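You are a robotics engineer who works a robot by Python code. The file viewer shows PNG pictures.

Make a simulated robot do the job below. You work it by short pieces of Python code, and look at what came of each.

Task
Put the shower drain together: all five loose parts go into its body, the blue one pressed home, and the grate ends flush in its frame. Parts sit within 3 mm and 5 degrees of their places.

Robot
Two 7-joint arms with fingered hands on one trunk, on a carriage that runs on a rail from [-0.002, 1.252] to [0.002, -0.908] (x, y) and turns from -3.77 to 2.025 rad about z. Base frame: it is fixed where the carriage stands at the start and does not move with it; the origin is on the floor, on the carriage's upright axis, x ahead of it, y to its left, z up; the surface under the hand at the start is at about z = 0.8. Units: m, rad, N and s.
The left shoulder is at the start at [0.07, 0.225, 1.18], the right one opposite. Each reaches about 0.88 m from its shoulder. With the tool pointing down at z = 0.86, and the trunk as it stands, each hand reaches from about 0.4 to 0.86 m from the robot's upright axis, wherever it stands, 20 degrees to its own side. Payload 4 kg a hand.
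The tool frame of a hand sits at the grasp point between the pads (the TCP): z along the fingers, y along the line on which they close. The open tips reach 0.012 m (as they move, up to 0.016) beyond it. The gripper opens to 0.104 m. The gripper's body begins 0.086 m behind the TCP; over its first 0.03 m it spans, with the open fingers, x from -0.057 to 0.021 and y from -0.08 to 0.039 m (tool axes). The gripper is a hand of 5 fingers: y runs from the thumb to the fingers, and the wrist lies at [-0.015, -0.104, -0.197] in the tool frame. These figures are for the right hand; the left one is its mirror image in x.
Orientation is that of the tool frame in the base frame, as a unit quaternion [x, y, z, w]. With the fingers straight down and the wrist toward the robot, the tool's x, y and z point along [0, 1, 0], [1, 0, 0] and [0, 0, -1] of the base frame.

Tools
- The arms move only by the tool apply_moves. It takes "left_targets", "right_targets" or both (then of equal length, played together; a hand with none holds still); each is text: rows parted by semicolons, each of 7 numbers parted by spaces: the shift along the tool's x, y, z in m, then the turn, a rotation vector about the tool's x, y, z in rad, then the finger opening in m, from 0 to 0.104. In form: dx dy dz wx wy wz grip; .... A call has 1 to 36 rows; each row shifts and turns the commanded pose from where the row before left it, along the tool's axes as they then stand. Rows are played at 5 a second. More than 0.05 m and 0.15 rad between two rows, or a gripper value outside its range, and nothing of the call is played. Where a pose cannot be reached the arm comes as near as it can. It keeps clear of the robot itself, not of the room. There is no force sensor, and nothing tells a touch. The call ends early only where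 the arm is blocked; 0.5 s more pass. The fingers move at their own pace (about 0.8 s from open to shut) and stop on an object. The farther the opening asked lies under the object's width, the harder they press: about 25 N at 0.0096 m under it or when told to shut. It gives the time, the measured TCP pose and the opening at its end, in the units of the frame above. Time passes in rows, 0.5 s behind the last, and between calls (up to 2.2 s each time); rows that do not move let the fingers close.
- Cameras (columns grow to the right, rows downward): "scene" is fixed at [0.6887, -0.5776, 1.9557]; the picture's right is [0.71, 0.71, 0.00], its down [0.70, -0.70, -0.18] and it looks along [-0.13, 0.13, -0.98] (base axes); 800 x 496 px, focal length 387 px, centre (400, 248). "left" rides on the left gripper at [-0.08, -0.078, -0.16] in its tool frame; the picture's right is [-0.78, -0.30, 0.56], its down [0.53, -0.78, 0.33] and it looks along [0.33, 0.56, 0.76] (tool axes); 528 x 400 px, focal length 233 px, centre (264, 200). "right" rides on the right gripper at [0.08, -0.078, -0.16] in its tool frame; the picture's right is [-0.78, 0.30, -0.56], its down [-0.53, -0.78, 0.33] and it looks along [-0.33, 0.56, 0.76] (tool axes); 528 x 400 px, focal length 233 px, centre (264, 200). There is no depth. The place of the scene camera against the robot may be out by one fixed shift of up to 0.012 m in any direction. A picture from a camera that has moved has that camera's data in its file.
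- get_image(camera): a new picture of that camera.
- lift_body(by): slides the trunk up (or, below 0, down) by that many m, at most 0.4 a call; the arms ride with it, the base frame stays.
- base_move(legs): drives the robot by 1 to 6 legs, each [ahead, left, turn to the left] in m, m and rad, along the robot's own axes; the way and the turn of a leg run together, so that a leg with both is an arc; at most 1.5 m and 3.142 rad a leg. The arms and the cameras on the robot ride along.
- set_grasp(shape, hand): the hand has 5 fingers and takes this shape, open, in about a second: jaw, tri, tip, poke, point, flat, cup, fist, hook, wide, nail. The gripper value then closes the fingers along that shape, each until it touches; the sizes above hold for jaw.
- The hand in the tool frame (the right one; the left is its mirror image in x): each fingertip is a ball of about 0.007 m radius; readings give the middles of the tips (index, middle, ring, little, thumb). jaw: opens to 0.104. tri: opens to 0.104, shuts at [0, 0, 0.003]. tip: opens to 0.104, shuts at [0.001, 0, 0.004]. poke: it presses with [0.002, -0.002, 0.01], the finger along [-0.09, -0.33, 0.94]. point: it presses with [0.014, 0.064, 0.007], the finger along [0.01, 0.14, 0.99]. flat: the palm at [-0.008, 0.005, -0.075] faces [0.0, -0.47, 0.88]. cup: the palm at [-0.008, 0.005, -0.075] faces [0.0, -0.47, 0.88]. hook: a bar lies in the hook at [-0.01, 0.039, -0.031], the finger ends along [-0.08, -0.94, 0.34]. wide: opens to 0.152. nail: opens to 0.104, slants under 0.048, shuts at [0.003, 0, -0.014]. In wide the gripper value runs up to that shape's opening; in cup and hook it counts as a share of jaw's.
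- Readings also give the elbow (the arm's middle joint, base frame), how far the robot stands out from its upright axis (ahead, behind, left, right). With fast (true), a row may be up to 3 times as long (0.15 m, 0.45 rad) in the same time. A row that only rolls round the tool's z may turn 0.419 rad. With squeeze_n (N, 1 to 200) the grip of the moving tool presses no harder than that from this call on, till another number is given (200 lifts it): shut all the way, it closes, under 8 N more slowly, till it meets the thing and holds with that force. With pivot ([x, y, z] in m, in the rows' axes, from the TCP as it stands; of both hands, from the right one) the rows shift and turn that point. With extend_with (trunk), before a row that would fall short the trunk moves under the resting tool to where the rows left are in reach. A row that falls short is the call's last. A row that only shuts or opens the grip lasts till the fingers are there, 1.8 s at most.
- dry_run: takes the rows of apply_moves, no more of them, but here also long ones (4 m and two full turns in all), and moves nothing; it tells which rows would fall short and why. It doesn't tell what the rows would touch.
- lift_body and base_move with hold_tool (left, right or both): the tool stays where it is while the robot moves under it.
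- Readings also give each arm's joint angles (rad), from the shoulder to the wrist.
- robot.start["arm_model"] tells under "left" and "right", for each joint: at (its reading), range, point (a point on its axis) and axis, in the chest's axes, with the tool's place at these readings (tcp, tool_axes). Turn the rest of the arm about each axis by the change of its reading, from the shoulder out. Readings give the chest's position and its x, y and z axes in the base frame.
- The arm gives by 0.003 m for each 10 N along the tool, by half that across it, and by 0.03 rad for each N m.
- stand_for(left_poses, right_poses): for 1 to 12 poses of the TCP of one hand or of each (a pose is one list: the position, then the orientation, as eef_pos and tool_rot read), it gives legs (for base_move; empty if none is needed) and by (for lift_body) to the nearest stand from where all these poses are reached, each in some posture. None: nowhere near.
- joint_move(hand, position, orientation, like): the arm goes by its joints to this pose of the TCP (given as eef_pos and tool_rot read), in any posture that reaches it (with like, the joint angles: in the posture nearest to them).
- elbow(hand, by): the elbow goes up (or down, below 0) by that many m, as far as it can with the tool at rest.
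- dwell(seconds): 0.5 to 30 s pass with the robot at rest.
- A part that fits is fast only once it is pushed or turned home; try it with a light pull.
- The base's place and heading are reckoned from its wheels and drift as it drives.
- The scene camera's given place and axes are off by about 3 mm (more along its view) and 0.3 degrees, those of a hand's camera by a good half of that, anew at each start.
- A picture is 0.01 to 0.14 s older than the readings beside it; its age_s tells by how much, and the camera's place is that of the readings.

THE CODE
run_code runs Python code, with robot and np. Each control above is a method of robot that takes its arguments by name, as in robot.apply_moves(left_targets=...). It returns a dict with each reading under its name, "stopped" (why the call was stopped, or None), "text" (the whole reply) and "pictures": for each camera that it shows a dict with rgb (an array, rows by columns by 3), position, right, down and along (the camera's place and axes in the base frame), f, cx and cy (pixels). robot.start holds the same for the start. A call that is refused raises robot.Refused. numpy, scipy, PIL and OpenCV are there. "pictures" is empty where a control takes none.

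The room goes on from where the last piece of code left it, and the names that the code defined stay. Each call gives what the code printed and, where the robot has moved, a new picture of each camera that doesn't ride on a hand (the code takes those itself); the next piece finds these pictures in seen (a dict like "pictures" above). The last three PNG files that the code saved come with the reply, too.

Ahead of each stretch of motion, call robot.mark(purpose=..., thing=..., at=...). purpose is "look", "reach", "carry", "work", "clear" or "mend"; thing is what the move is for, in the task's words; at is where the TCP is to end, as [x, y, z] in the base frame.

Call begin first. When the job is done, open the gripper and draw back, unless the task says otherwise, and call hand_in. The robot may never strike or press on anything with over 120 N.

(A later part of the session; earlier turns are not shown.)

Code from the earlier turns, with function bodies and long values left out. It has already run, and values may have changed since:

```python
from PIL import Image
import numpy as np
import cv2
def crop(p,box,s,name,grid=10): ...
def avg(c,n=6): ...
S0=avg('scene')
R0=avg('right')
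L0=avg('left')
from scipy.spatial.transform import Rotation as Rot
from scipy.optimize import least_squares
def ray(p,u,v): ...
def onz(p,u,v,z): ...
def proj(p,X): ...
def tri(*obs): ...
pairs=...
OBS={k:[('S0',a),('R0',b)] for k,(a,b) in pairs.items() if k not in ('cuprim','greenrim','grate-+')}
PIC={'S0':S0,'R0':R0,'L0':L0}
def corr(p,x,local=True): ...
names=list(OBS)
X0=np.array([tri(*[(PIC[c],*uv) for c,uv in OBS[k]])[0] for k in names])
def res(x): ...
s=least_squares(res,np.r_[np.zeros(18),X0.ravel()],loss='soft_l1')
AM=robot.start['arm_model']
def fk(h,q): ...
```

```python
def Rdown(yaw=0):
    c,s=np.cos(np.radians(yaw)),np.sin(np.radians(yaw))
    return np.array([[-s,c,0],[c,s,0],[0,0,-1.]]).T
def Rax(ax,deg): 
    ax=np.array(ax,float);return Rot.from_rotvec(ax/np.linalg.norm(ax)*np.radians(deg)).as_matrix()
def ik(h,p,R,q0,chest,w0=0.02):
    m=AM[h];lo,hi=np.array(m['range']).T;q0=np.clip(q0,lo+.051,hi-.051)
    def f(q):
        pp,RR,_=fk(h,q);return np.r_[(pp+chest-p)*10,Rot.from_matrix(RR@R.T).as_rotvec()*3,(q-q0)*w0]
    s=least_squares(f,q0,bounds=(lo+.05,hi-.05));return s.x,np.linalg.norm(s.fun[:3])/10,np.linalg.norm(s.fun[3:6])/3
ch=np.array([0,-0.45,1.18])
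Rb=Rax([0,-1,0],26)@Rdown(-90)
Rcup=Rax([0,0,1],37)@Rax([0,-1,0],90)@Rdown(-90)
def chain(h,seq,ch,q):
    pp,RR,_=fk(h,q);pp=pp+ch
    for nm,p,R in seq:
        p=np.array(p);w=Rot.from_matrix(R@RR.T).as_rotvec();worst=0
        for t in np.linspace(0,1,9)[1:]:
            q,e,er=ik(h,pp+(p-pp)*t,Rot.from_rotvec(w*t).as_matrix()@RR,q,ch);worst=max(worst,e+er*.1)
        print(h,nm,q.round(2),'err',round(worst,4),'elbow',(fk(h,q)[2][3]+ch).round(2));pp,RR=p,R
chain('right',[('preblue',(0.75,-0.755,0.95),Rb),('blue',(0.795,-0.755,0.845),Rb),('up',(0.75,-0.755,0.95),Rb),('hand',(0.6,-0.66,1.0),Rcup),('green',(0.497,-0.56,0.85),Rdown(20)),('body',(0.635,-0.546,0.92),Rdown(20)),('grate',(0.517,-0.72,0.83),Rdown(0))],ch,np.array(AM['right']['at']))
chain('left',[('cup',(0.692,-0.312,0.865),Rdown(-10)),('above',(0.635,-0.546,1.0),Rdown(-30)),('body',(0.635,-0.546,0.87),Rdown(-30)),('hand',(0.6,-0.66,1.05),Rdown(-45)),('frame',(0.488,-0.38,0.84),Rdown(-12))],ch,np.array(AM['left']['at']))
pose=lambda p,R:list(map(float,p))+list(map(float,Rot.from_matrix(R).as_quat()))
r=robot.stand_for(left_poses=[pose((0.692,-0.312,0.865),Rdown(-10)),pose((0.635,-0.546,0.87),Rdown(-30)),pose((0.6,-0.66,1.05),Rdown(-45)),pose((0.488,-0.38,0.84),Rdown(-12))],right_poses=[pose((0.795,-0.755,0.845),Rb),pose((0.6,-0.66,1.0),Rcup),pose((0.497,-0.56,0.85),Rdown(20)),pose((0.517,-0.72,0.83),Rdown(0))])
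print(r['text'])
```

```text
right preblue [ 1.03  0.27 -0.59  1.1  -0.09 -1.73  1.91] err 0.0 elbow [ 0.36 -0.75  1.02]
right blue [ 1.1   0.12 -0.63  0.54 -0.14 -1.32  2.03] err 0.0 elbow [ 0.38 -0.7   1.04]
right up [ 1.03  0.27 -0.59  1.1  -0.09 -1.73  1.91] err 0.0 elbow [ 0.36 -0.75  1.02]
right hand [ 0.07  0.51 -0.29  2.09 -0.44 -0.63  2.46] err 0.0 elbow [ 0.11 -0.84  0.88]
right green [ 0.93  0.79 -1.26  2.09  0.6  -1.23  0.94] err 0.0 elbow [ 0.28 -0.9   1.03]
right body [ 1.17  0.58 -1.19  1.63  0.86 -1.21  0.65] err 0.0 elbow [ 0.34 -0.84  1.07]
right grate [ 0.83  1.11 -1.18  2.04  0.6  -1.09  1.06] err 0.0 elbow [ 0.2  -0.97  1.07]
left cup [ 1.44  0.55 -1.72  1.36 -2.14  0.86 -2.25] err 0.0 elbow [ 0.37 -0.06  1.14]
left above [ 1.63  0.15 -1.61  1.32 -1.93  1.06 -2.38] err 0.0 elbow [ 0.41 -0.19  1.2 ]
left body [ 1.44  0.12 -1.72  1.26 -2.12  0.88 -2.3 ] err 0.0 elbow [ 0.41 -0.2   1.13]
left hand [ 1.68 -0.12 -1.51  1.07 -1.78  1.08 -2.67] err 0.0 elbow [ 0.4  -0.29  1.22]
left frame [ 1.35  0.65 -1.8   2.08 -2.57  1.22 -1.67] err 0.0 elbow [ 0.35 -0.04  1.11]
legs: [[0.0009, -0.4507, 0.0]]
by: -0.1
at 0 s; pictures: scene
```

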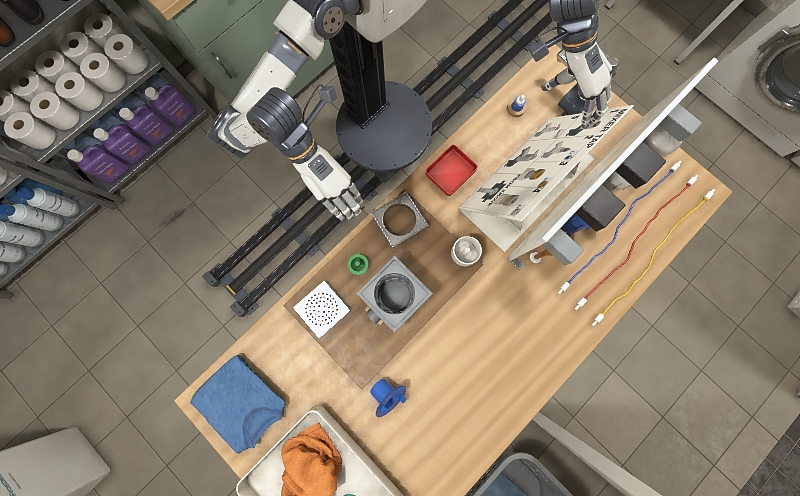

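```python
robot.mark(purpose="reach",thing="white trap cup",at=[0.6245,-0.458,1.1845])
r=robot.base_move(legs=[[0.0009,-0.45,0.0]])
print(r['text']); ST=r
S1=avg('scene');R1=avg('right');L1=avg('left')
crop(L1,(0,0,528,400),2,'l.png',50);crop(R1,(0,0,528,400),2,'r.png',50)
```

```text
time_s: 3.4
left_eef_pos: [0.6253, -0.4651, 1.185]
left_tool_rot: [0.711, 0.703, -0.001, 0.0]
left_gripper_width: 0.1034
left_shape: jaw
left_fingertips: [[-0.0065, 0.058, 0.0033], [0.0108, 0.0592, 0.0039], [0.0286, 0.06, 0.0001], [0.0424, 0.0571, -0.0187], [0.0008, -0.0589, 0.0024]]
left_joint angles: [1.944, 0.234, -1.494, 1.351, -1.833, 1.525, -2.028]
left_elbow: [0.3868, -0.1706, 1.3031]
right_eef_pos: [0.3963, -0.9316, 1.1392]
right_tool_rot: [0.711, 0.703, 0.0, 0.0]
right_gripper_width: 0.1036
right_shape: jaw
right_fingertips: [[0.0062, 0.0575, 0.0031], [-0.0112, 0.0593, 0.0036], [-0.0284, 0.0595, 0.0008], [-0.0436, 0.0569, -0.0198], [-0.0003, -0.0595, 0.002]]
right_joint angles: [0.175, 1.253, 0.651, 2.021, 1.379, -1.831, 0.255]
right_elbow: [0.096, -1.0022, 1.0877]
trunk travel left (down, up): [-0.675, 0.265]
robot x, y, heading: [0.0002, -0.4526, -0.01]
stands out: [0.701, 0.228, 1.923, 0.68]
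chest position: [0.0011, -0.4483, 1.1804]
chest axes: [[0.9999, -0.0127, -0.0001], [0.0127, 0.9999, -0.0005], [0.0001, 0.0005, 1.0]]
at 3 s; pictures: scene, l.png, r.png
```

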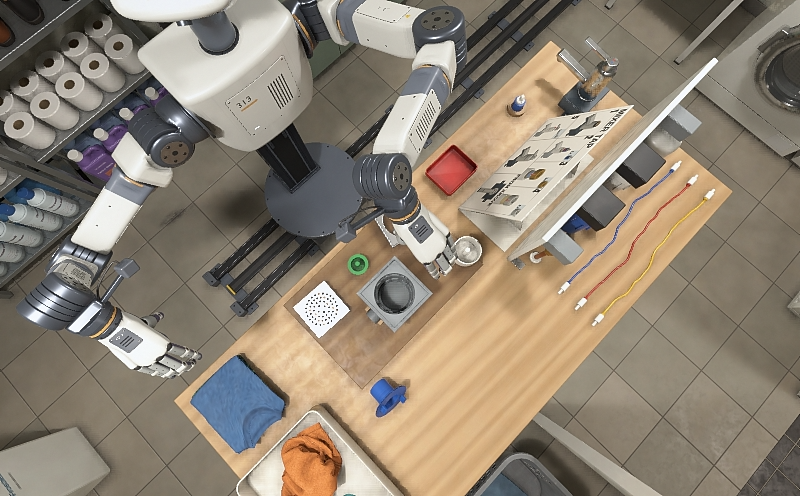

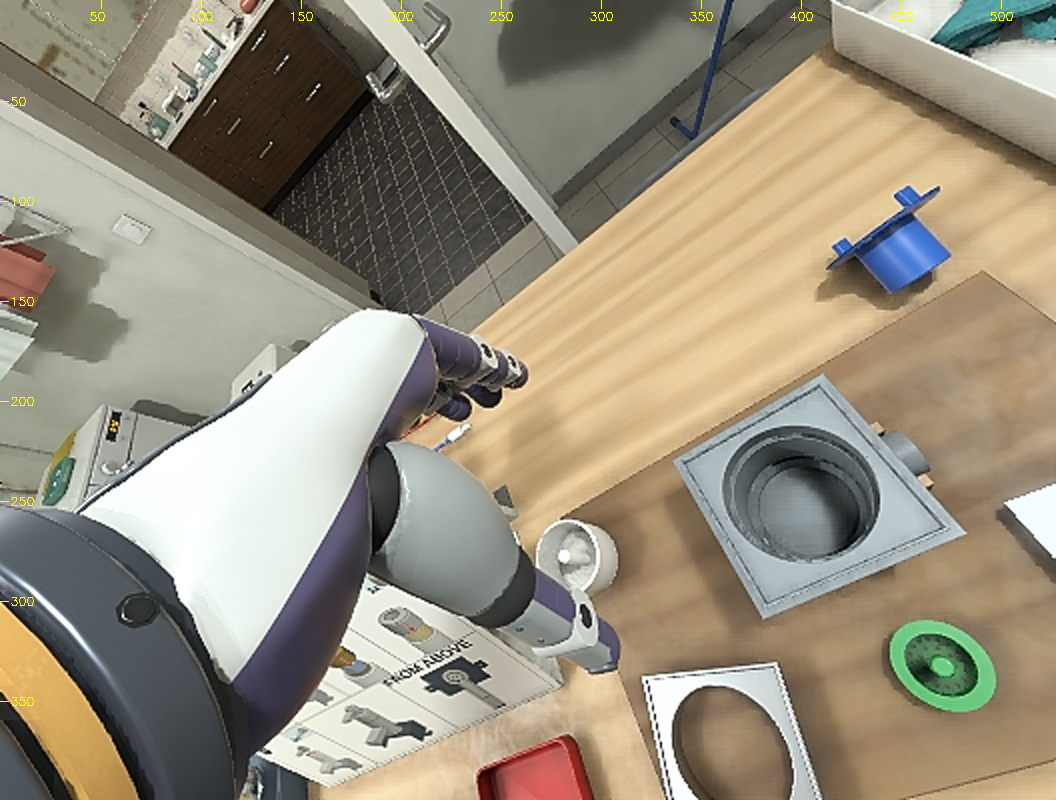

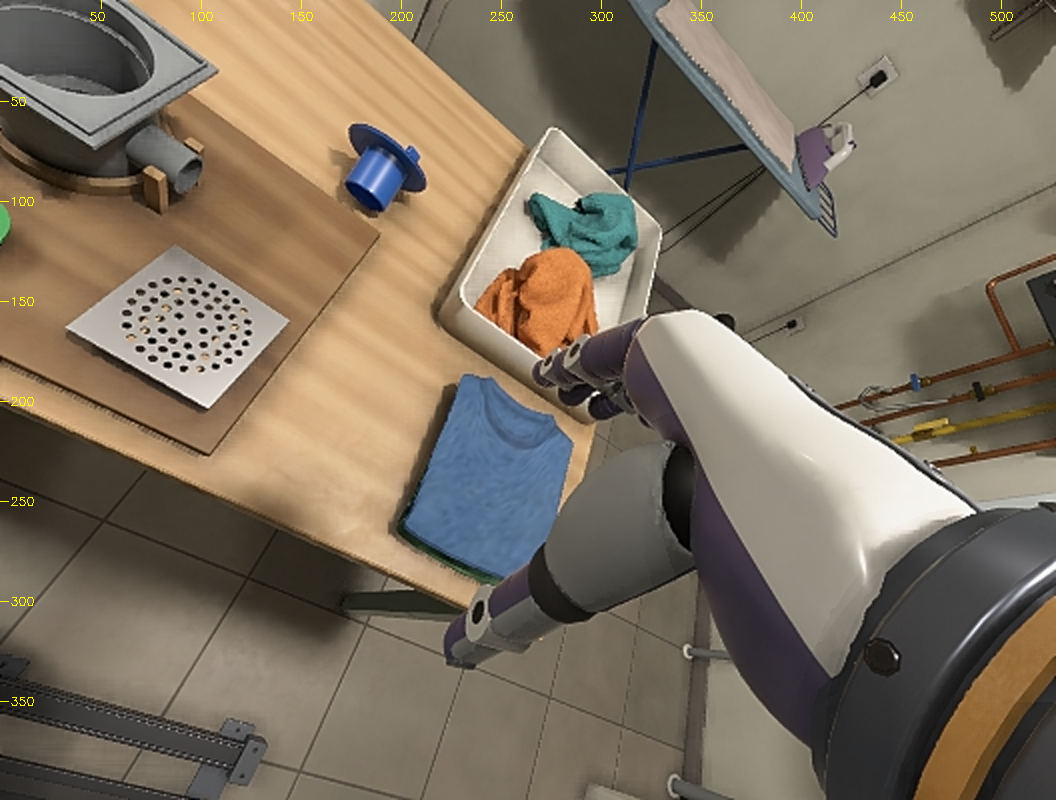

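```python
crop(L1,(325,175,495,320),7,'a.png')
crop(L1,(400,80,490,160),12,'b.png')
crop(R1,(0,0,230,240),5,'c.png')
```

```text
at 3 s; pictures: a.png, b.png, c.png
```

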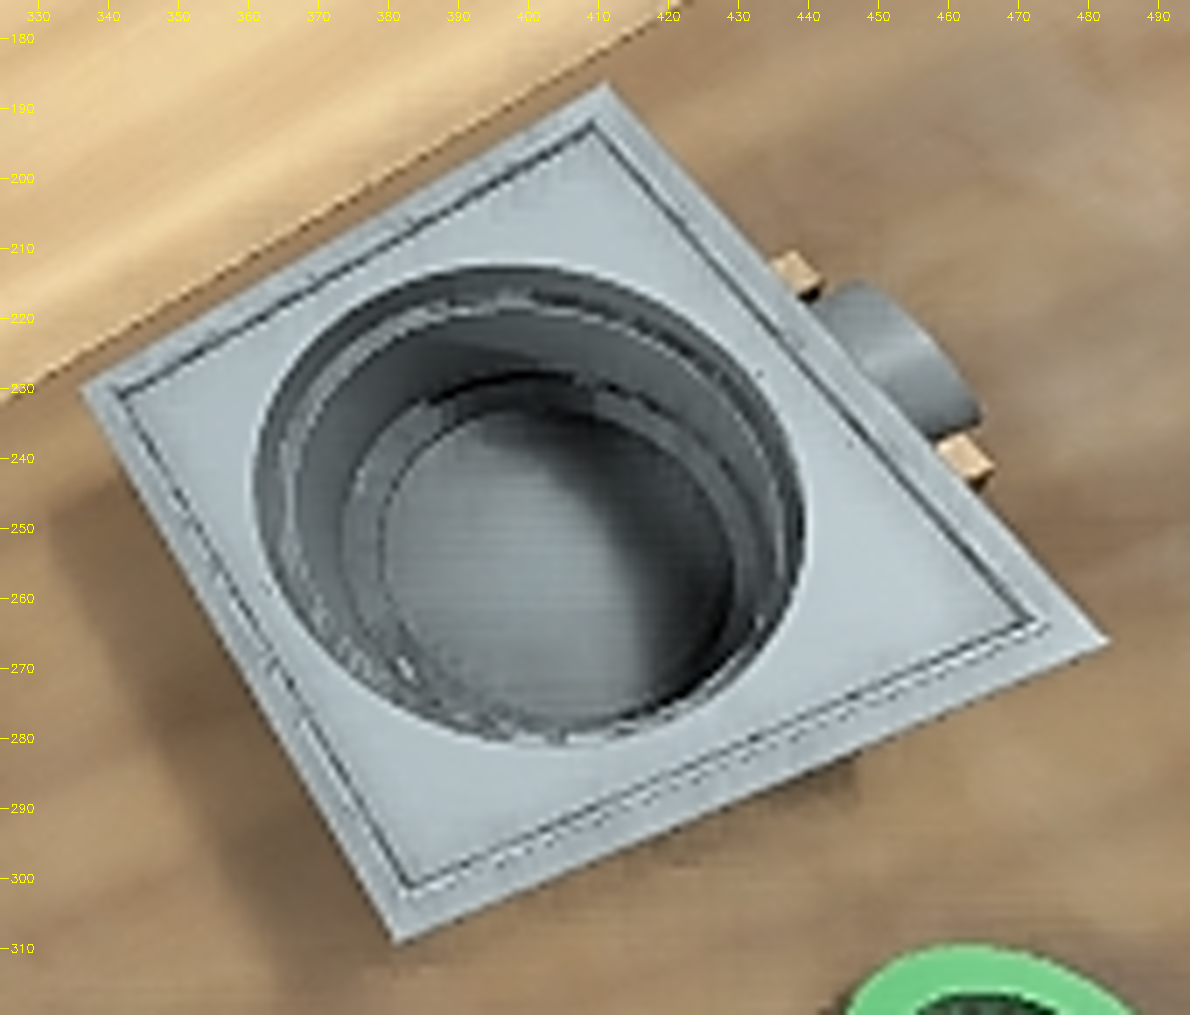

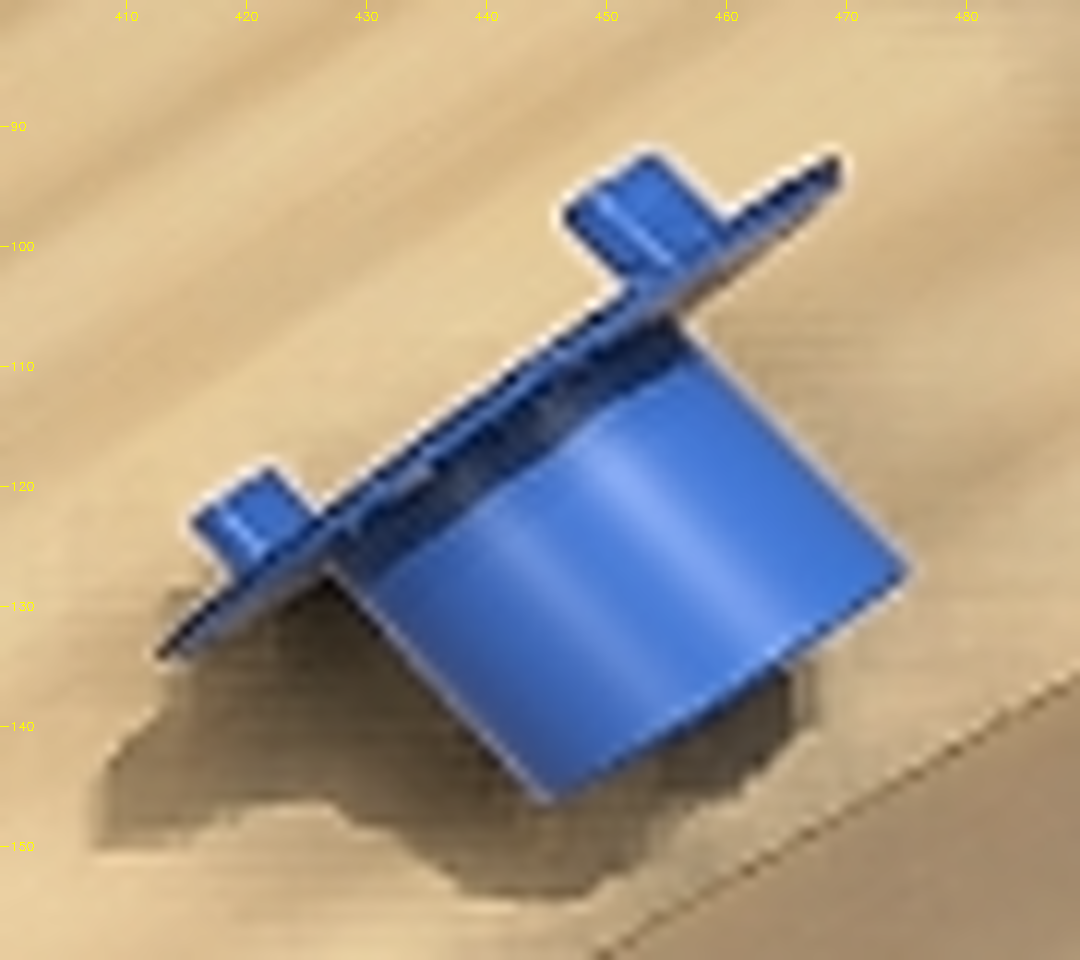

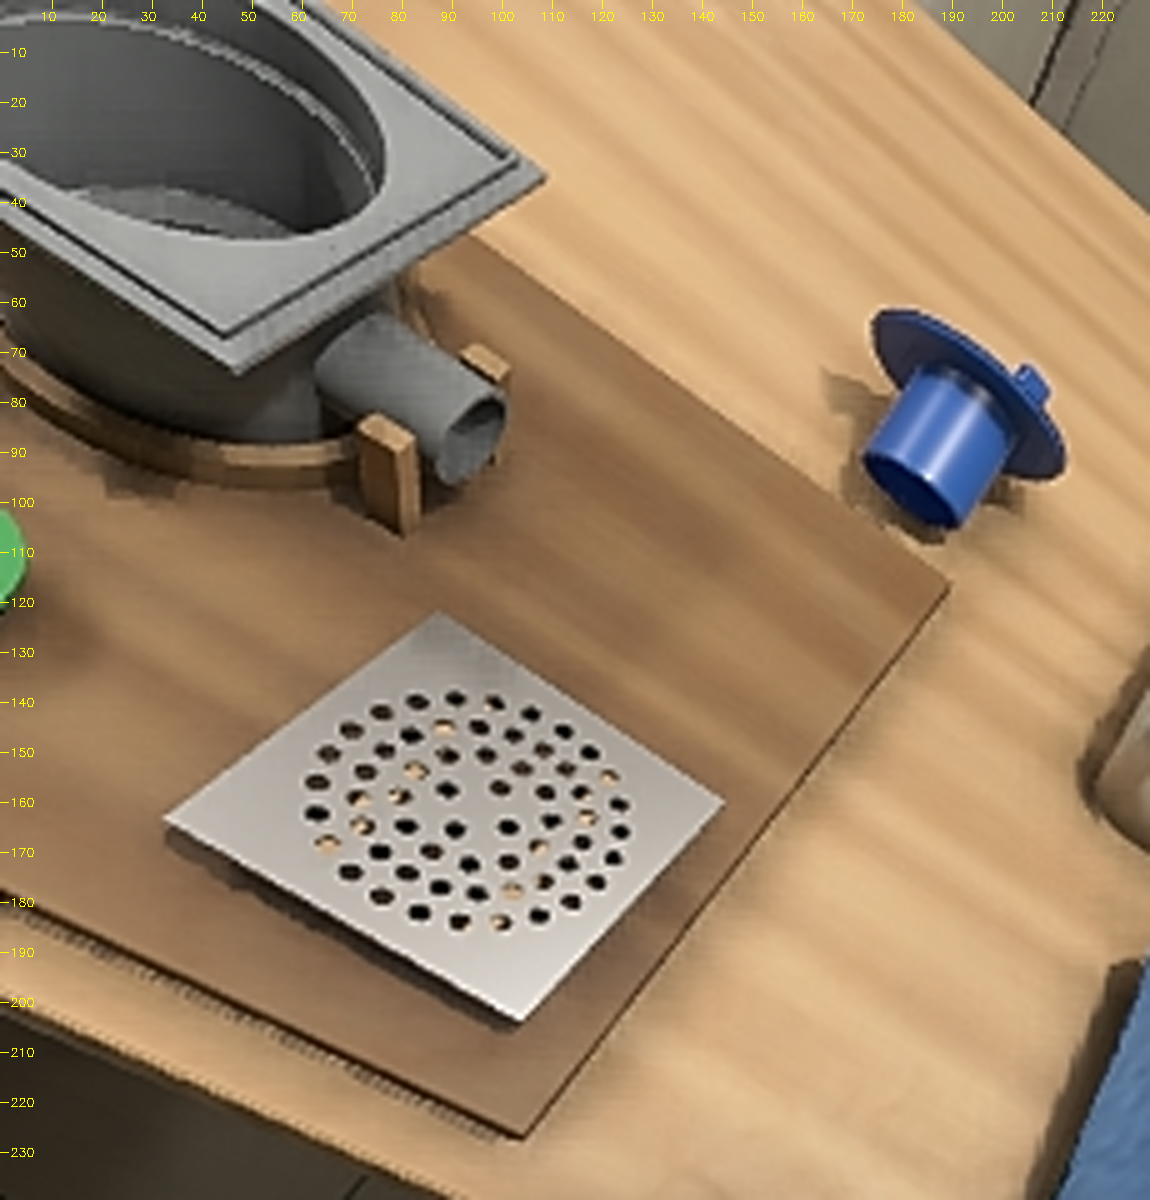

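```python
crop(L1,(255,245,425,400),7,'a.png')
crop(L1,(430,230,528,370),8,'b.png')
crop(R1,(155,50,225,120),14,'c.png')
```

```text
at 3 s; pictures: a.png, b.png, c.png
```

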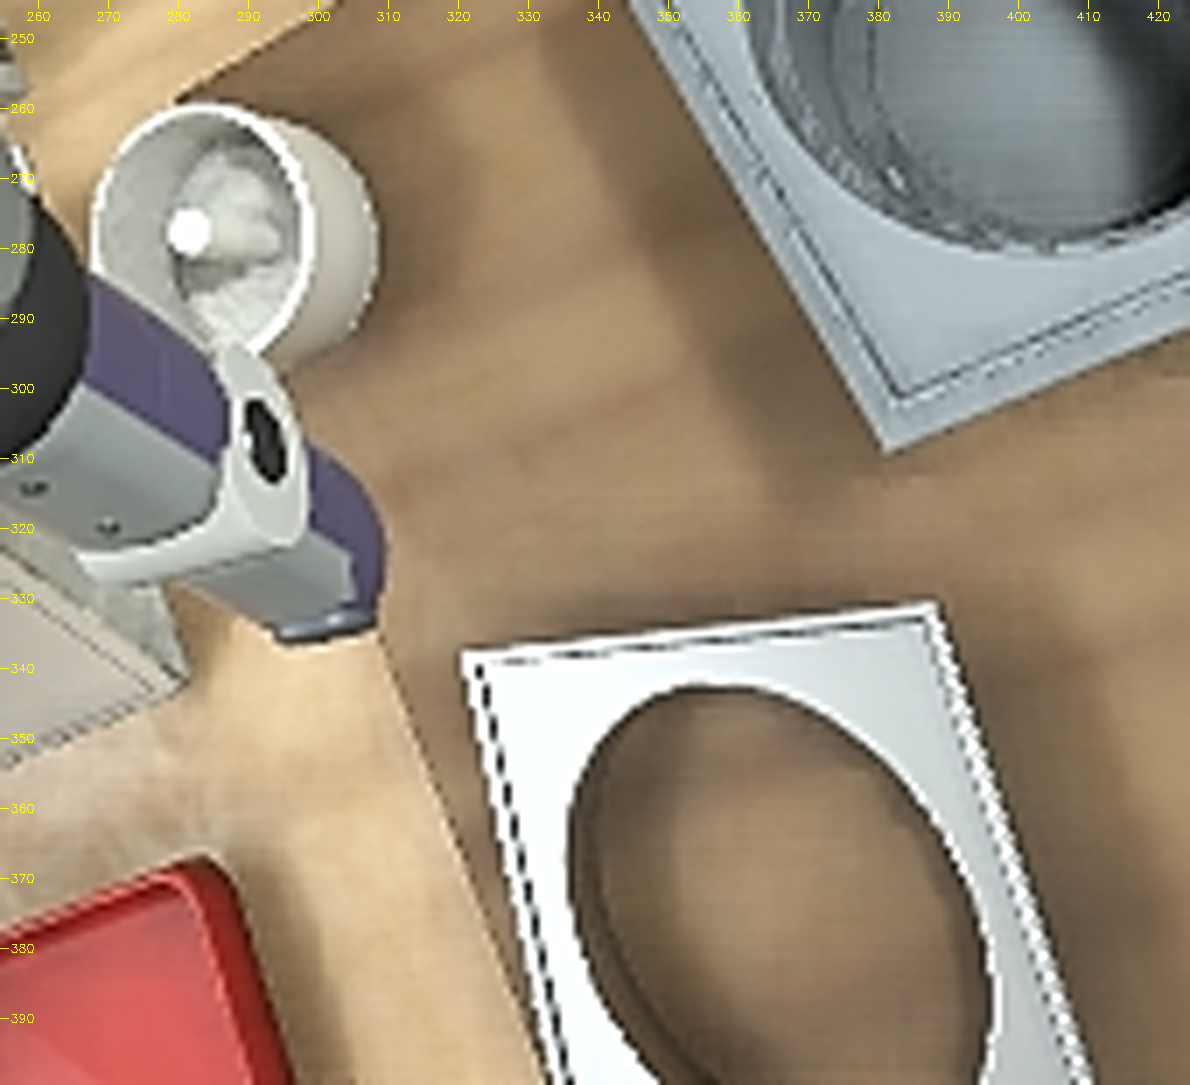

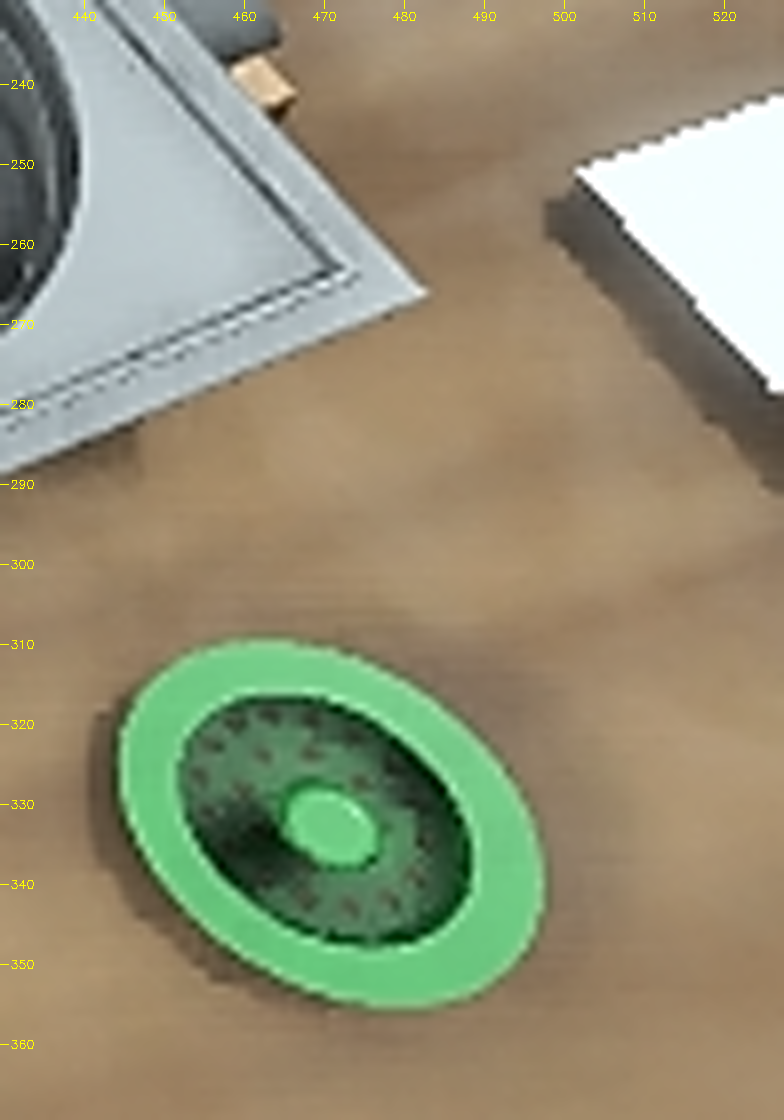

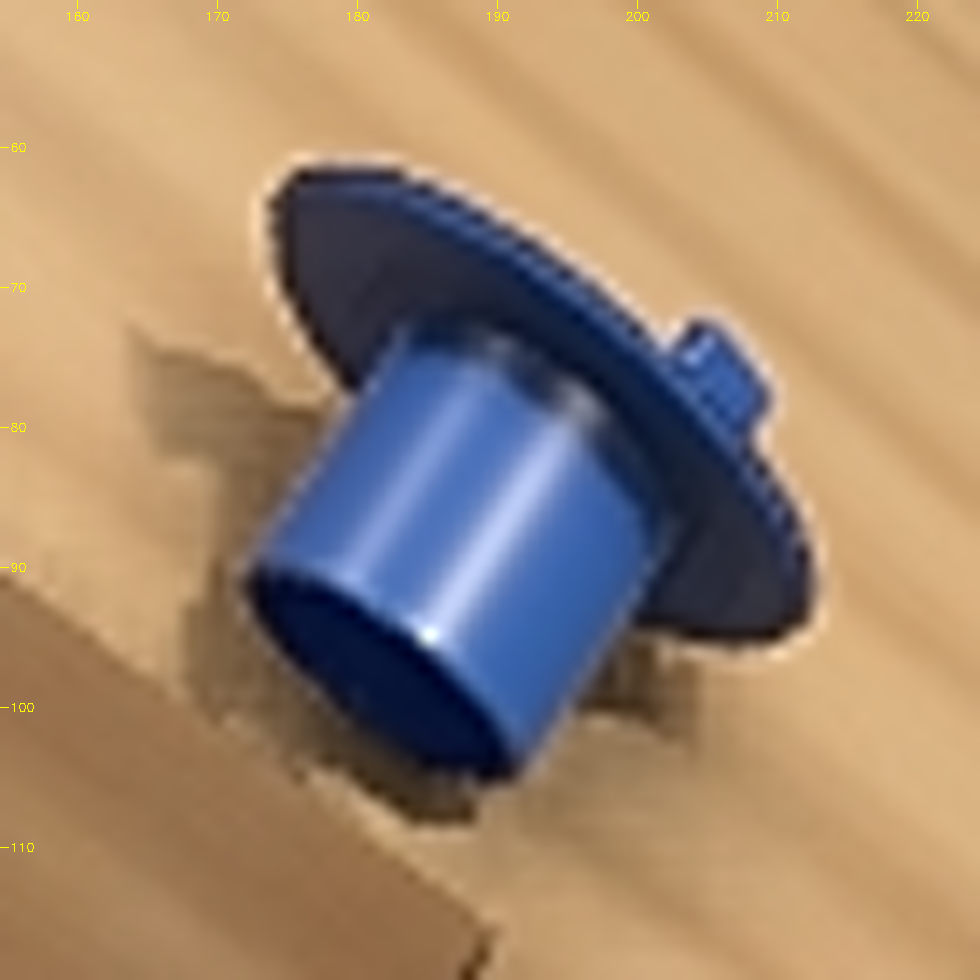

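```python
add={'body+-':[('S0',(394.5,333.2)),('L1',(411.6,186.4)),('R1',(109.6,35.4))],'body++':[('L1',(336.1,230.6))],'body-+':[('L1',(381.6,310))],'body--':[('L1',(484,266.7)),('R1',(47.6,74.6))],
'fr++':[('L1',(320.7,338))],'fr+-':[('L1',(388.9,330.9))],'post':[('L1',(282,278))],'knob':[('L1',(471.4,333.3))],
'grate++':[('L1',(501.6,251.4)),('R1',(87.6,122.2))],'grate+-':[('S0',(318.9,338.5)),('R1',(145,160.4))],'grate--':[('S0',(292.7,307.5)),('R1',(104.2,204))],'grate-+':[('S0',(324,280.4)),('R1',(32.6,163.6))],
'mat+-':[('S0',(362.1,389.2)),('R1',(190.2,116.6)),('L1',(491.5,135))],'mat--':[('R1',(104.6,227))],'cardfr':[('L1',(282.1,342.6))]}
for k,v in add.items(): OBS[k]=OBS.get(k,[])+v
PIC.update(L1=L1,R1=R1)
def world(p,w):
    Rz=Rot.from_rotvec(w[3:6]).as_matrix();c=np.array([0.5,-0.5,1.0]);q=dict(p)
    q['position']=Rz@(np.array(p['position'])-c)+c+w[:3]
    for k in('right','down','along'):q[k]=Rz@np.array(p[k])
    return q
names=list(OBS)
X0=np.array([tri(*[(PIC[c],*uv) for c,uv in OBS[k]])[0] for k in names])
def cams(x):
    w=np.r_[x[18],x[19],0,0,0,x[20]]
    C={'S0':world(corr(S0,x[:6]),w)}
    for i,c in enumerate(['R0','L0','R1','L1']):
        q=corr(corr(PIC[c],x[6:12] if c[0]=='R' else x[12:18]),x[21+6*i:27+6*i])
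        C[c]=world(q,w) if c[1]=='0' else q
    return C
def res(x):
    C=cams(x);X=x[45:].reshape(-1,3)
    r=[(proj(C[c],X[j])-uv)/0.4 for j,k in enumerate(names) for c,uv in OBS[k]]
    sig=np.r_[[0.007]*3,[0.005]*3,([0.002]*3+[0.003]*3)*2,.006,.006,.01,([0.0006]*3+[0.0015]*3)*4]
    g=dict(zip(names,X));ex=[]
    for n in['body','fr','grate']:
        ex+=[(g[n+'++'][2]-g[n+k][2])/.0003 for k in['+-','-+','--']]
    ex+=[(g['mat++'][2]-g[k][2])/.0005 for k in['mat--','mat+-']]+[(g['cardfr'][2]-g['cardrr'][2])/.001]
    return np.r_[np.ravel(r),x[:45]/sig,ex]
s=least_squares(res,np.r_[np.zeros(45),X0.ravel()],loss='soft_l1')
print(s.x[:18].reshape(3,6),s.x[18:21],s.cost)
G=dict(zip(names,s.x[45:].reshape(-1,3)));C=cams(s.x)
for k in names:print(k,G[k],[ (c,(proj(C[c],G[k])-uv).round(1).tolist()) for c,uv in OBS[k]])
for n in['body','fr','grate']:
    Q=np.array([G[n+k] for k in['++','+-','--','-+']]);e=(Q[0]+Q[1]-Q[2]-Q[3])/2;f=(Q[0]+Q[3]-Q[1]-Q[2])/2
    print(n,Q.mean(0),np.linalg.norm(e),np.linalg.norm(f),np.degrees(np.arctan2(e[1],e[0])),np.degrees(np.arctan2(-f[0],f[1])))
```

```text
[[-0.0016  0.0053  0.0034 -0.0014  0.0004 -0.0047]
 [-0.0001  0.0003 -0.0032 -0.0002 -0.0012 -0.0001]
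 [ 0.0003 -0.0008  0.0014  0.0003 -0.0019  0.0012]] [-0.0002 -0.001   0.0001] 14.098719645813146
body++ [ 0.7071 -0.4742  0.9201] [('S0', [-0.1, -0.0]), ('R0', [-0.2, 0.2]), ('L1', [-0.1, -0.2])]
body-+ [ 0.563  -0.4749  0.9201] [('S0', [0.2, 0.2]), ('R0', [-0.2, 0.2]), ('L1', [0.0, -0.0])]
body-- [ 0.5638 -0.6198  0.92  ] [('S0', [-0.0, 0.2]), ('R0', [0.2, -0.4]), ('L1', [0.2, -0.1]), ('R1', [-0.3, -0.1])]
fr-+ [ 0.4395 -0.3063  0.8469] [('S0', [0.6, -0.1]), ('R0', [0.1, 0.2])]
fr++ [ 0.5615 -0.3332  0.8469] [('S0', [-0.3, -0.1]), ('R0', [0.0, -0.3]), ('L1', [0.0, 0.0])]
fr+- [ 0.5337 -0.4559  0.847 ] [('S0', [-0.2, 0.3]), ('R0', [-0.2, 0.3]), ('L1', [-0.2, -0.1])]
fr-- [ 0.4126 -0.428   0.8469] [('S0', [-0.8, -0.2]), ('R0', [0.0, -0.3])]
post [ 0.6916 -0.3119  0.8743] [('S0', [0.4, -0.0]), ('R0', [0.6, 0.0]), ('L0', [0.1, 0.3]), ('L1', [-0.1, 0.0])]
knob [ 0.4966 -0.5603  0.8573] [('S0', [-0.2, 0.0]), ('R0', [-0.1, -0.2]), ('L1', [0.0, 0.0])]
grate++ [ 0.5765 -0.6669  0.8386] [('S0', [-0.0, 0.0]), ('R0', [-0.0, -0.0]), ('L1', [0.1, -0.0]), ('R1', [-0.1, -0.3])]
mat++ [ 0.7533 -0.2959  0.8173] [('S0', [0.1, -0.3]), ('L0', [0.0, -0.2])]
mat-- [ 0.4275 -0.796   0.8172] [('S0', [0.2, -0.0]), ('R0', [0.1, 0.2]), ('R1', [0.0, -0.0])]
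cardfr [ 0.5828 -0.2226  0.8067] [('S0', [-0.2, -0.1]), ('R0', [-0.1, -0.0]), ('L0', [-0.0, -0.1]), ('L1', [0.0, -0.0])]
cardrr [ 0.7734 -0.22    0.8067] [('S0', [-0.0, 0.1]), ('R0', [-0.0, -0.0])]
cardtop [ 0.7327 -0.2214  1.0698] [('S0', [-0.2, -0.0]), ('L0', [-0.1, -0.0])]
boardtop [ 0.7916 -0.2317  1.1007] [('S0', [0.3, 0.0]), ('L0', [0.1, 0.0])]
boardbot [ 0.7953 -0.228   0.802 ] [('S0', [-0.1, 0.1]), ('R0', [-0.1, -0.1])]
body+- [ 0.708  -0.6188  0.9201] [('S0', [-0.1, -0.1]), ('L1', [-0.1, 0.1]), ('R1', [0.2, 0.1])]
grate+- [ 0.5705 -0.782   0.8386] [('S0', [0.0, -0.3]), ('R1', [0.2, -0.0])]
grate-- [ 0.4562 -0.776   0.8386] [('S0', [0.6, -0.1]), ('R1', [0.1, 0.2])]
grate-+ [ 0.4617 -0.6616  0.8386] [('S0', [0.2, 0.1]), ('R1', [-0.0, 0.1])]
mat+- [ 0.7556 -0.7953  0.8174] [('S0', [-0.2, 0.4]), ('R1', [0.0, 0.1]), ('L1', [-0.2, 0.3])]
body [ 0.6355 -0.5469  0.9201] 0.14413357265497886 0.14479900977196622 0.3422430320134467 0.3121842580166399
fr [ 0.4868 -0.3809  0.8469] 0.12463090625918431 0.12518396204657073 -12.703867199232397 -12.588577019791833
grate [ 0.5162 -0.7216  0.8386] 0.11473900736083234 0.11489733438862362 -2.8177812676924754 -2.884557493279451
at 3 s; pictures: none, as the robot has not moved
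```

```python
from scipy.ndimage import map_coordinates, gaussian_filter
CAL={'scene':s.x[:6].copy(),'right':s.x[6:12].copy(),'left':s.x[12:18].copy()}
WOLD=np.r_[s.x[18],s.x[19],0,0,0,s.x[20]]
def circ(c,r,n=72,ax=(0,0,1)):
    ax=np.array(ax,float);ax/=np.linalg.norm(ax);u=np.cross(ax,[0,1,0.01]);u/=np.linalg.norm(u);v=np.cross(ax,u)
    t=np.linspace(0,2*np.pi,n+1);return np.array(c)+r*(np.outer(np.cos(t),u)+np.outer(np.sin(t),v))
def sq(c,w,yaw,n=12,R=None):
    R=Rax([0,0,1],yaw) if R is None else R;k=np.array([[1,1,0],[1,-1,0],[-1,-1,0],[-1,1,0],[1,1,0]])*w/2
    pts=np.vstack([np.linspace(k[i],k[i+1],n,endpoint=False) for i in range(4)]+[k[:1]]);return pts@R.T+np.array(c)
def over(p,curves,box=None,s=None,name=None,size=1000,m=12):
    if box is None:
        U=np.vstack([proj(p,c) for c in curves]);H,W=p['rgb'].shape[:2]
        box=(int(max(0,U[:,0].min()-m)),int(max(0,U[:,1].min()-m)),int(min(W,U[:,0].max()+m)),int(min(H,U[:,1].max()+m)))
    x0,y0,x1,y1=box
    if s is None:s=size/max(x1-x0,y1-y0)
    im=np.ascontiguousarray(cv2.resize(p['rgb'][y0:y1,x0:x1],None,fx=s,fy=s,interpolation=cv2.INTER_CUBIC))
    cols=[(255,0,0),(0,255,0),(255,255,0),(0,255,255),(255,0,255),(255,128,0)]
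    for i,c in enumerate(curves):
        U=(proj(p,c)-[x0,y0])*s
        for u in np.atleast_2d(U): cv2.circle(im,(int(u[0]),int(u[1])),1,cols[i%6],-1)
    if name:Image.fromarray(im).save(name)
    return im
def tile(ims,name,cols=2):
    h=max(i.shape[0] for i in ims);w=max(i.shape[1] for i in ims);rows=(len(ims)+cols-1)//cols
    T=np.zeros((h*rows,w*cols,3),np.uint8)
    for k,i in enumerate(ims):T[k//cols*h:k//cols*h+i.shape[0],k%cols*w:k%cols*w+i.shape[1]]=i
    Image.fromarray(T).save(name)
def edges(p,X,rng=2.0,minG=6,pol=0):
    im=p['rgb'].astype(float);U=proj(p,X);T=np.gradient(U,axis=0);T/=np.linalg.norm(T,axis=1)[:,None]+1e-9;N=np.c_[T[:,1],-T[:,0]]
    t=np.arange(-rng-.5,rng+.51,.125);Q=U[:,None]+N[:,None]*t[None,:,None]
    V=np.stack([np.mean([map_coordinates(im[...,k],[Q[...,1]-.5+T[:,1:2]*o,Q[...,0]-.5+T[:,0:1]*o],order=1,mode='nearest') for o in(-1,0,1)],0) for k in range(3)],-1)
    D=V[:,8:]-V[:,:-8];g=np.linalg.norm(D,axis=-1)/1.73;tt=t[4:-4]
    if pol: g=np.maximum(0,pol*D.mean(-1))
    g=gaussian_filter(g,(0,2.0));i=g.argmax(1);H,W=im.shape[:2]
    ok=(g.max(1)>minG)&(i>0)&(i<len(tt)-1)&(U[:,0]>2)&(U[:,0]<W-2)&(U[:,1]>2)&(U[:,1]<H-2)
    return U+N*tt[i][:,None],N,ok
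def efit(model,x0,views,sig=None,rngs=(2.5,1.5,1.2),minG=6):
    # model(x)-> list of curves ; views: list of (pic,[curve idx],maskfn or None)
    x=np.array(x0,float);x0=x.copy();sig=np.ones(len(x)) if sig is None else np.array(sig)
    for rng in rngs:
        cs=model(x);D=[]
        for p,idx,mk in views:
            for i in idx:
                E,N,ok=edges(p,cs[i],rng,minG)
                if mk is not None: ok&=mk(i,cs[i],E)
                D.append((p,i,E[ok],N[ok],ok))
        def f(x):
            cs=model(x);return np.concatenate([((proj(p,cs[i][ok])-E)*N).sum(1)/.3 for p,i,E,N,ok in D]+[(x-x0)/sig*3])
        so=least_squares(f,x,loss='cauchy',x_scale=0.001);x=so.x
    print('  n',len(so.fun),'med px',round(np.median(np.abs(so.fun))*.3,3));return x
V=lambda *n:[(C[k],[0],None) for k in n]
hc=lambda x:[circ(x[:3],x[3])]
bore=efit(hc,[.6355,-.5469,.92,.0555],V('S0','R0','L1','R1'));print('bore',bore)
bo=efit(lambda x:[sq(x[:3],x[3],x[4]*1000)],[.6355,-.5469,.92,.1444,.0003],V('S0','R0','L1','R1'));print('body sq',bo)
cup=efit(hc,[.6916,-.3119,.868,.0435],V('S0','R0','L1','L0'));print('cup',cup)
grn=efit(hc,[.4966,-.5603,.838,.031],V('S0','R0','L1'));print('green',grn)
grn2=efit(hc,[.4966,-.5603,grn[2],.021],V('S0','R0','L1'));print('green in',grn2)
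frh=efit(hc,[.4868,-.3809,.845,.048],V('S0','R0','L1'));print('frame hole',frh)
B=bore[:2]
cv_=[circ(bore[:3],bore[3]),circ([*B,.895],.0555),circ([*B,.895],.052),circ([*B,.83],.052),circ([*B,.83],.044),sq([*B,.922],.13,.3)]
tile([over(C[k],cv_,size=700) for k in('S0','R0','L1','R1')],'a.png')
cv_=[circ(cup[:3],cup[3]),circ([*cup[:2],.817],cup[3]),circ([*cup[:2],.8743],.006)]
tile([over(C[k],cv_,size=600) for k in('S0','R0','L1','L0')],'b.png')
```

```text
n 246 med px 0.081
bore [ 0.6351 -0.5466  0.9212  0.0544]
  n 149 med px 0.136
body sq [ 0.6354 -0.5466  0.9197  0.1436  0.0003]
  n 199 med px 0.178
cup [ 0.691  -0.3116  0.8698  0.0408]
  n 223 med px 0.074
green [ 0.4964 -0.5602  0.8382  0.0301]
  n 223 med px 0.072
green in [ 0.4963 -0.5602  0.838   0.0208]
  n 201 med px 0.088
frame hole [ 0.4868 -0.3805  0.8426  0.0491]
at 3 s; pictures: a.png, b.png
```

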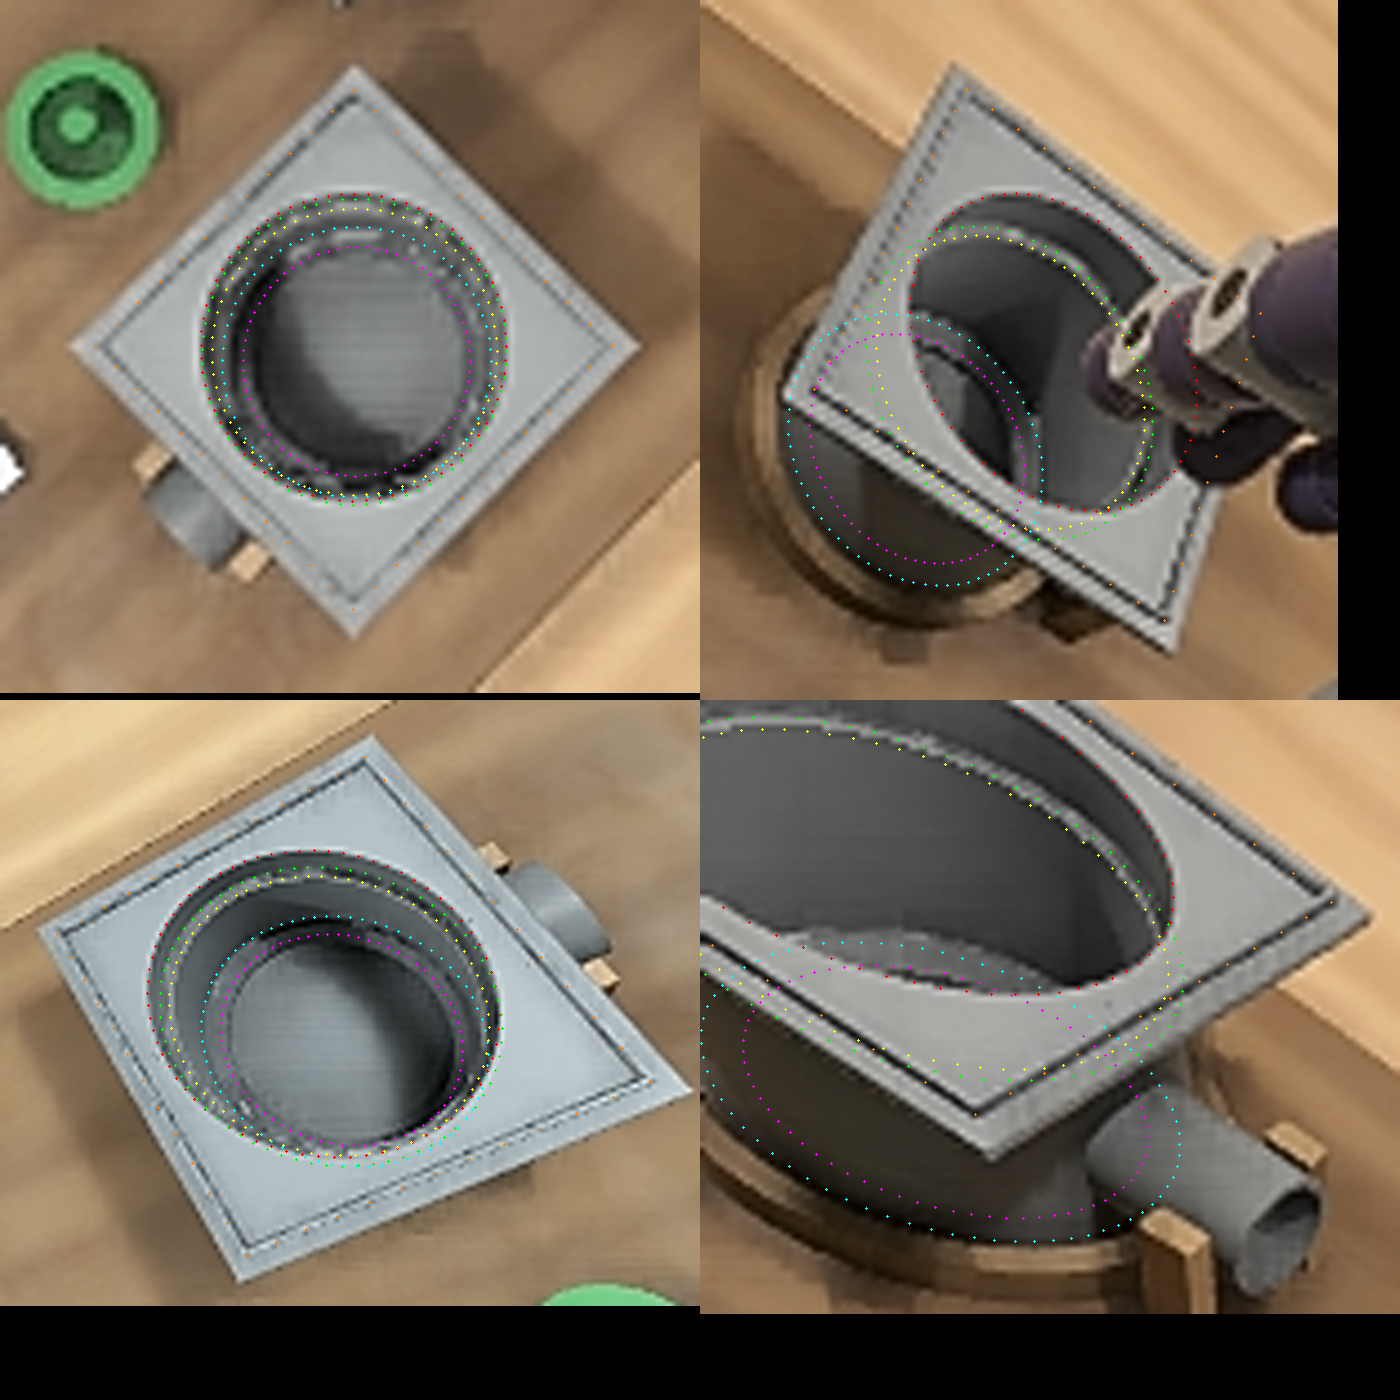

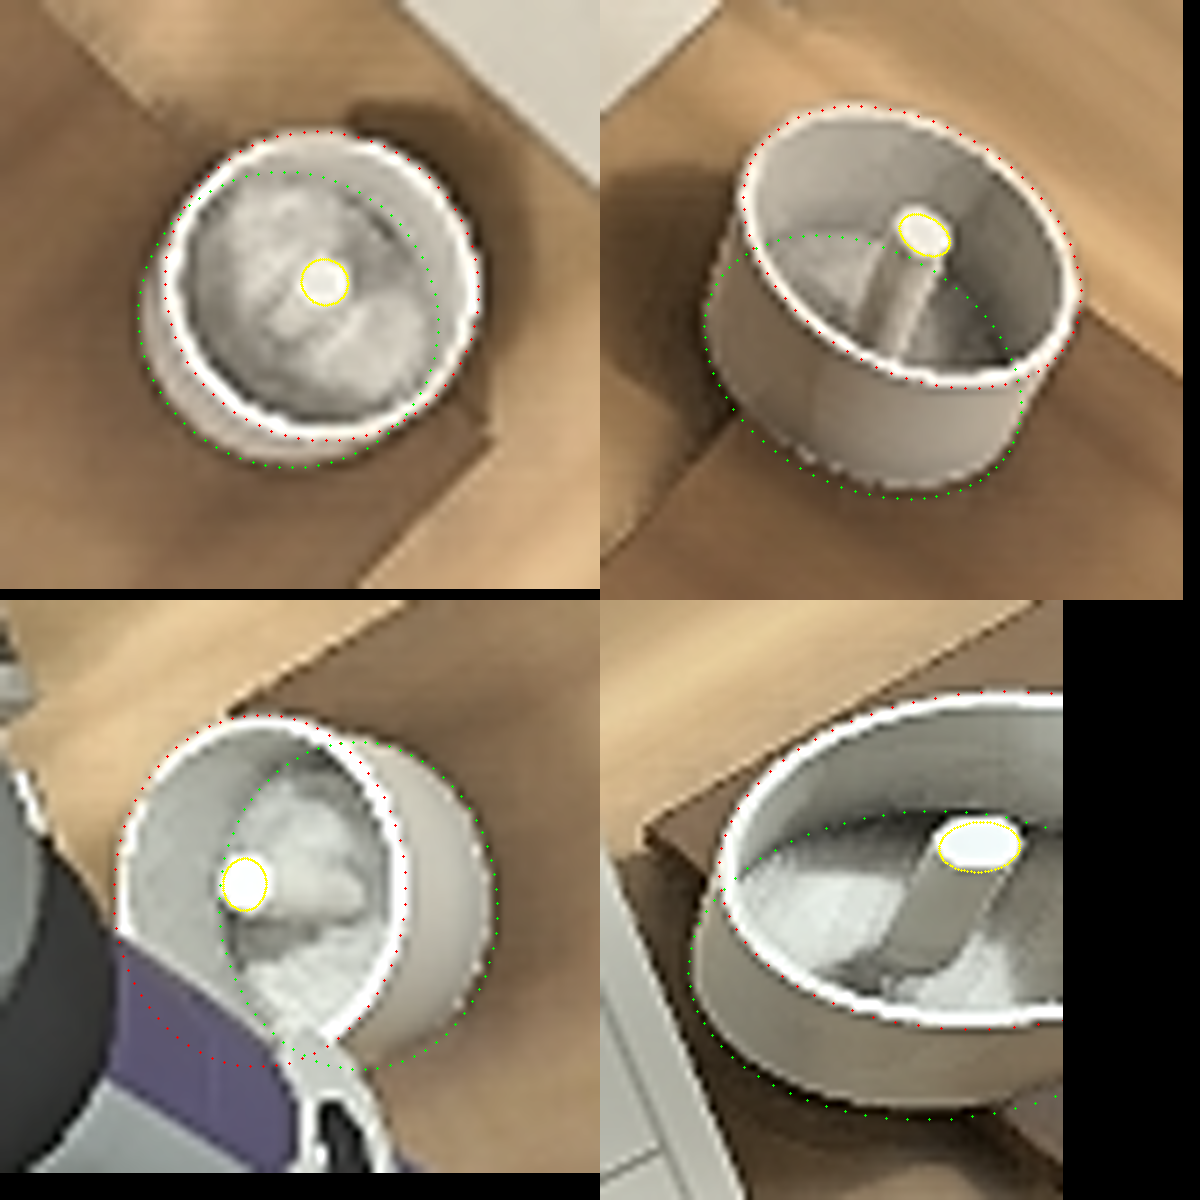

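```python
from scipy.spatial import ConvexHull
def blue_parts(x,T=None):
    # x: c(3), az, el, roll, Rf, tf, rt, L, tab r, tab thick, tab width, tab h
    c=x[:3];R=Rot.from_euler('zyz',[x[5],np.pi/2-x[4],x[3]]).as_matrix() if T is None else T
    Rf,tf,rt,L,tr,tt,tw,th=x[6:14]
    ring=lambda r,z:circ([0,0,z],r,48)
    box=lambda sg:np.array([[sg*tr+i*tt/2,j*tw/2,k*th] for i in(-1,1) for j in(-1,1) for k in(0,1)])
    return [q@R.T+c for q in [np.vstack([ring(Rf,0),ring(Rf,-tf)]),np.vstack([ring(rt,0),ring(rt,-L)]),box(1),box(-1)]],R
def sdist(U,E):
    h=ConvexHull(U);return (E@h.equations[:,:2].T+h.equations[:,2]).max(1)
def contour(p,box,score,thr,up=6):
    x0,y0,x1,y1=box;im=cv2.resize(p['rgb'][y0:y1,x0:x1].astype(np.float32),None,fx=up,fy=up,interpolation=cv2.INTER_LINEAR)
    m=(score(im)>thr).astype(np.uint8);cs,_=cv2.findContours(m,cv2.RETR_EXTERNAL,cv2.CHAIN_APPROX_NONE)
    c=max(cs,key=cv2.contourArea)[::4,0];return (c+.5)/up+[x0,y0]
bsc=lambda im:(im[...,2]-im[...,0])/(im.sum(-1)+60)
CT={'S0':contour(S0,(360,370,415,425),bsc,-0.03),'L1':contour(L1,(405,85,485,152),bsc,-0.03),'R1':contour(R1,(165,55,220,112),bsc,-0.05)}
def f(x):
    ps,_=blue_parts(x);return np.concatenate([np.min([sdist(proj(C[k],q),E) for q in ps],0) for k,E in CT.items()]+[(x[6:]-xb0[6:])*100])
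best=None
for roll in(0.8,-0.8):
    xb0=np.array([.825,-.755,.853,0,.45,roll,.053,.003,.026,.055,.038,.008,.014,.016])
    so=least_squares(f,xb0,loss='soft_l1',f_scale=.4,x_scale=[.001]*3+[.02]*3+[.001]*8)
    print(so.cost,so.x)
    if best is None or so.cost<best.cost:best=so
xb=best.x;ps,RB=blue_parts(xb);print(RB,'lowest',[q[:,2].min() for q in ps],np.degrees(xb[3:6]))
tile([over(C[k],ps,size=600) for k in CT],'a.png')
```

```text
40.783547663851465 [ 0.8327 -0.7535  0.8545  0.0546  0.4598  0.6855  0.0517  0.0044  0.0281  0.061   0.0363  0.0084  0.0172  0.0161]
55.77930838000935 [ 0.8328 -0.7537  0.8547  0.0534  0.4638 -1.9444  0.0514  0.0047  0.0281  0.0611  0.0315  0.0121  0.0491  0.0154]
[[ 0.3084 -0.3228  0.8948]
 [ 0.6509  0.7576  0.0489]
 [-0.6937  0.5673  0.4438]] lowest [np.float64(0.8061812188964256), np.float64(0.8021973181806732), np.float64(0.8214851036502784), np.float64(0.8718398006431637)] [ 3.1292 26.3453 39.2783]
at 3 s; pictures: a.png
```

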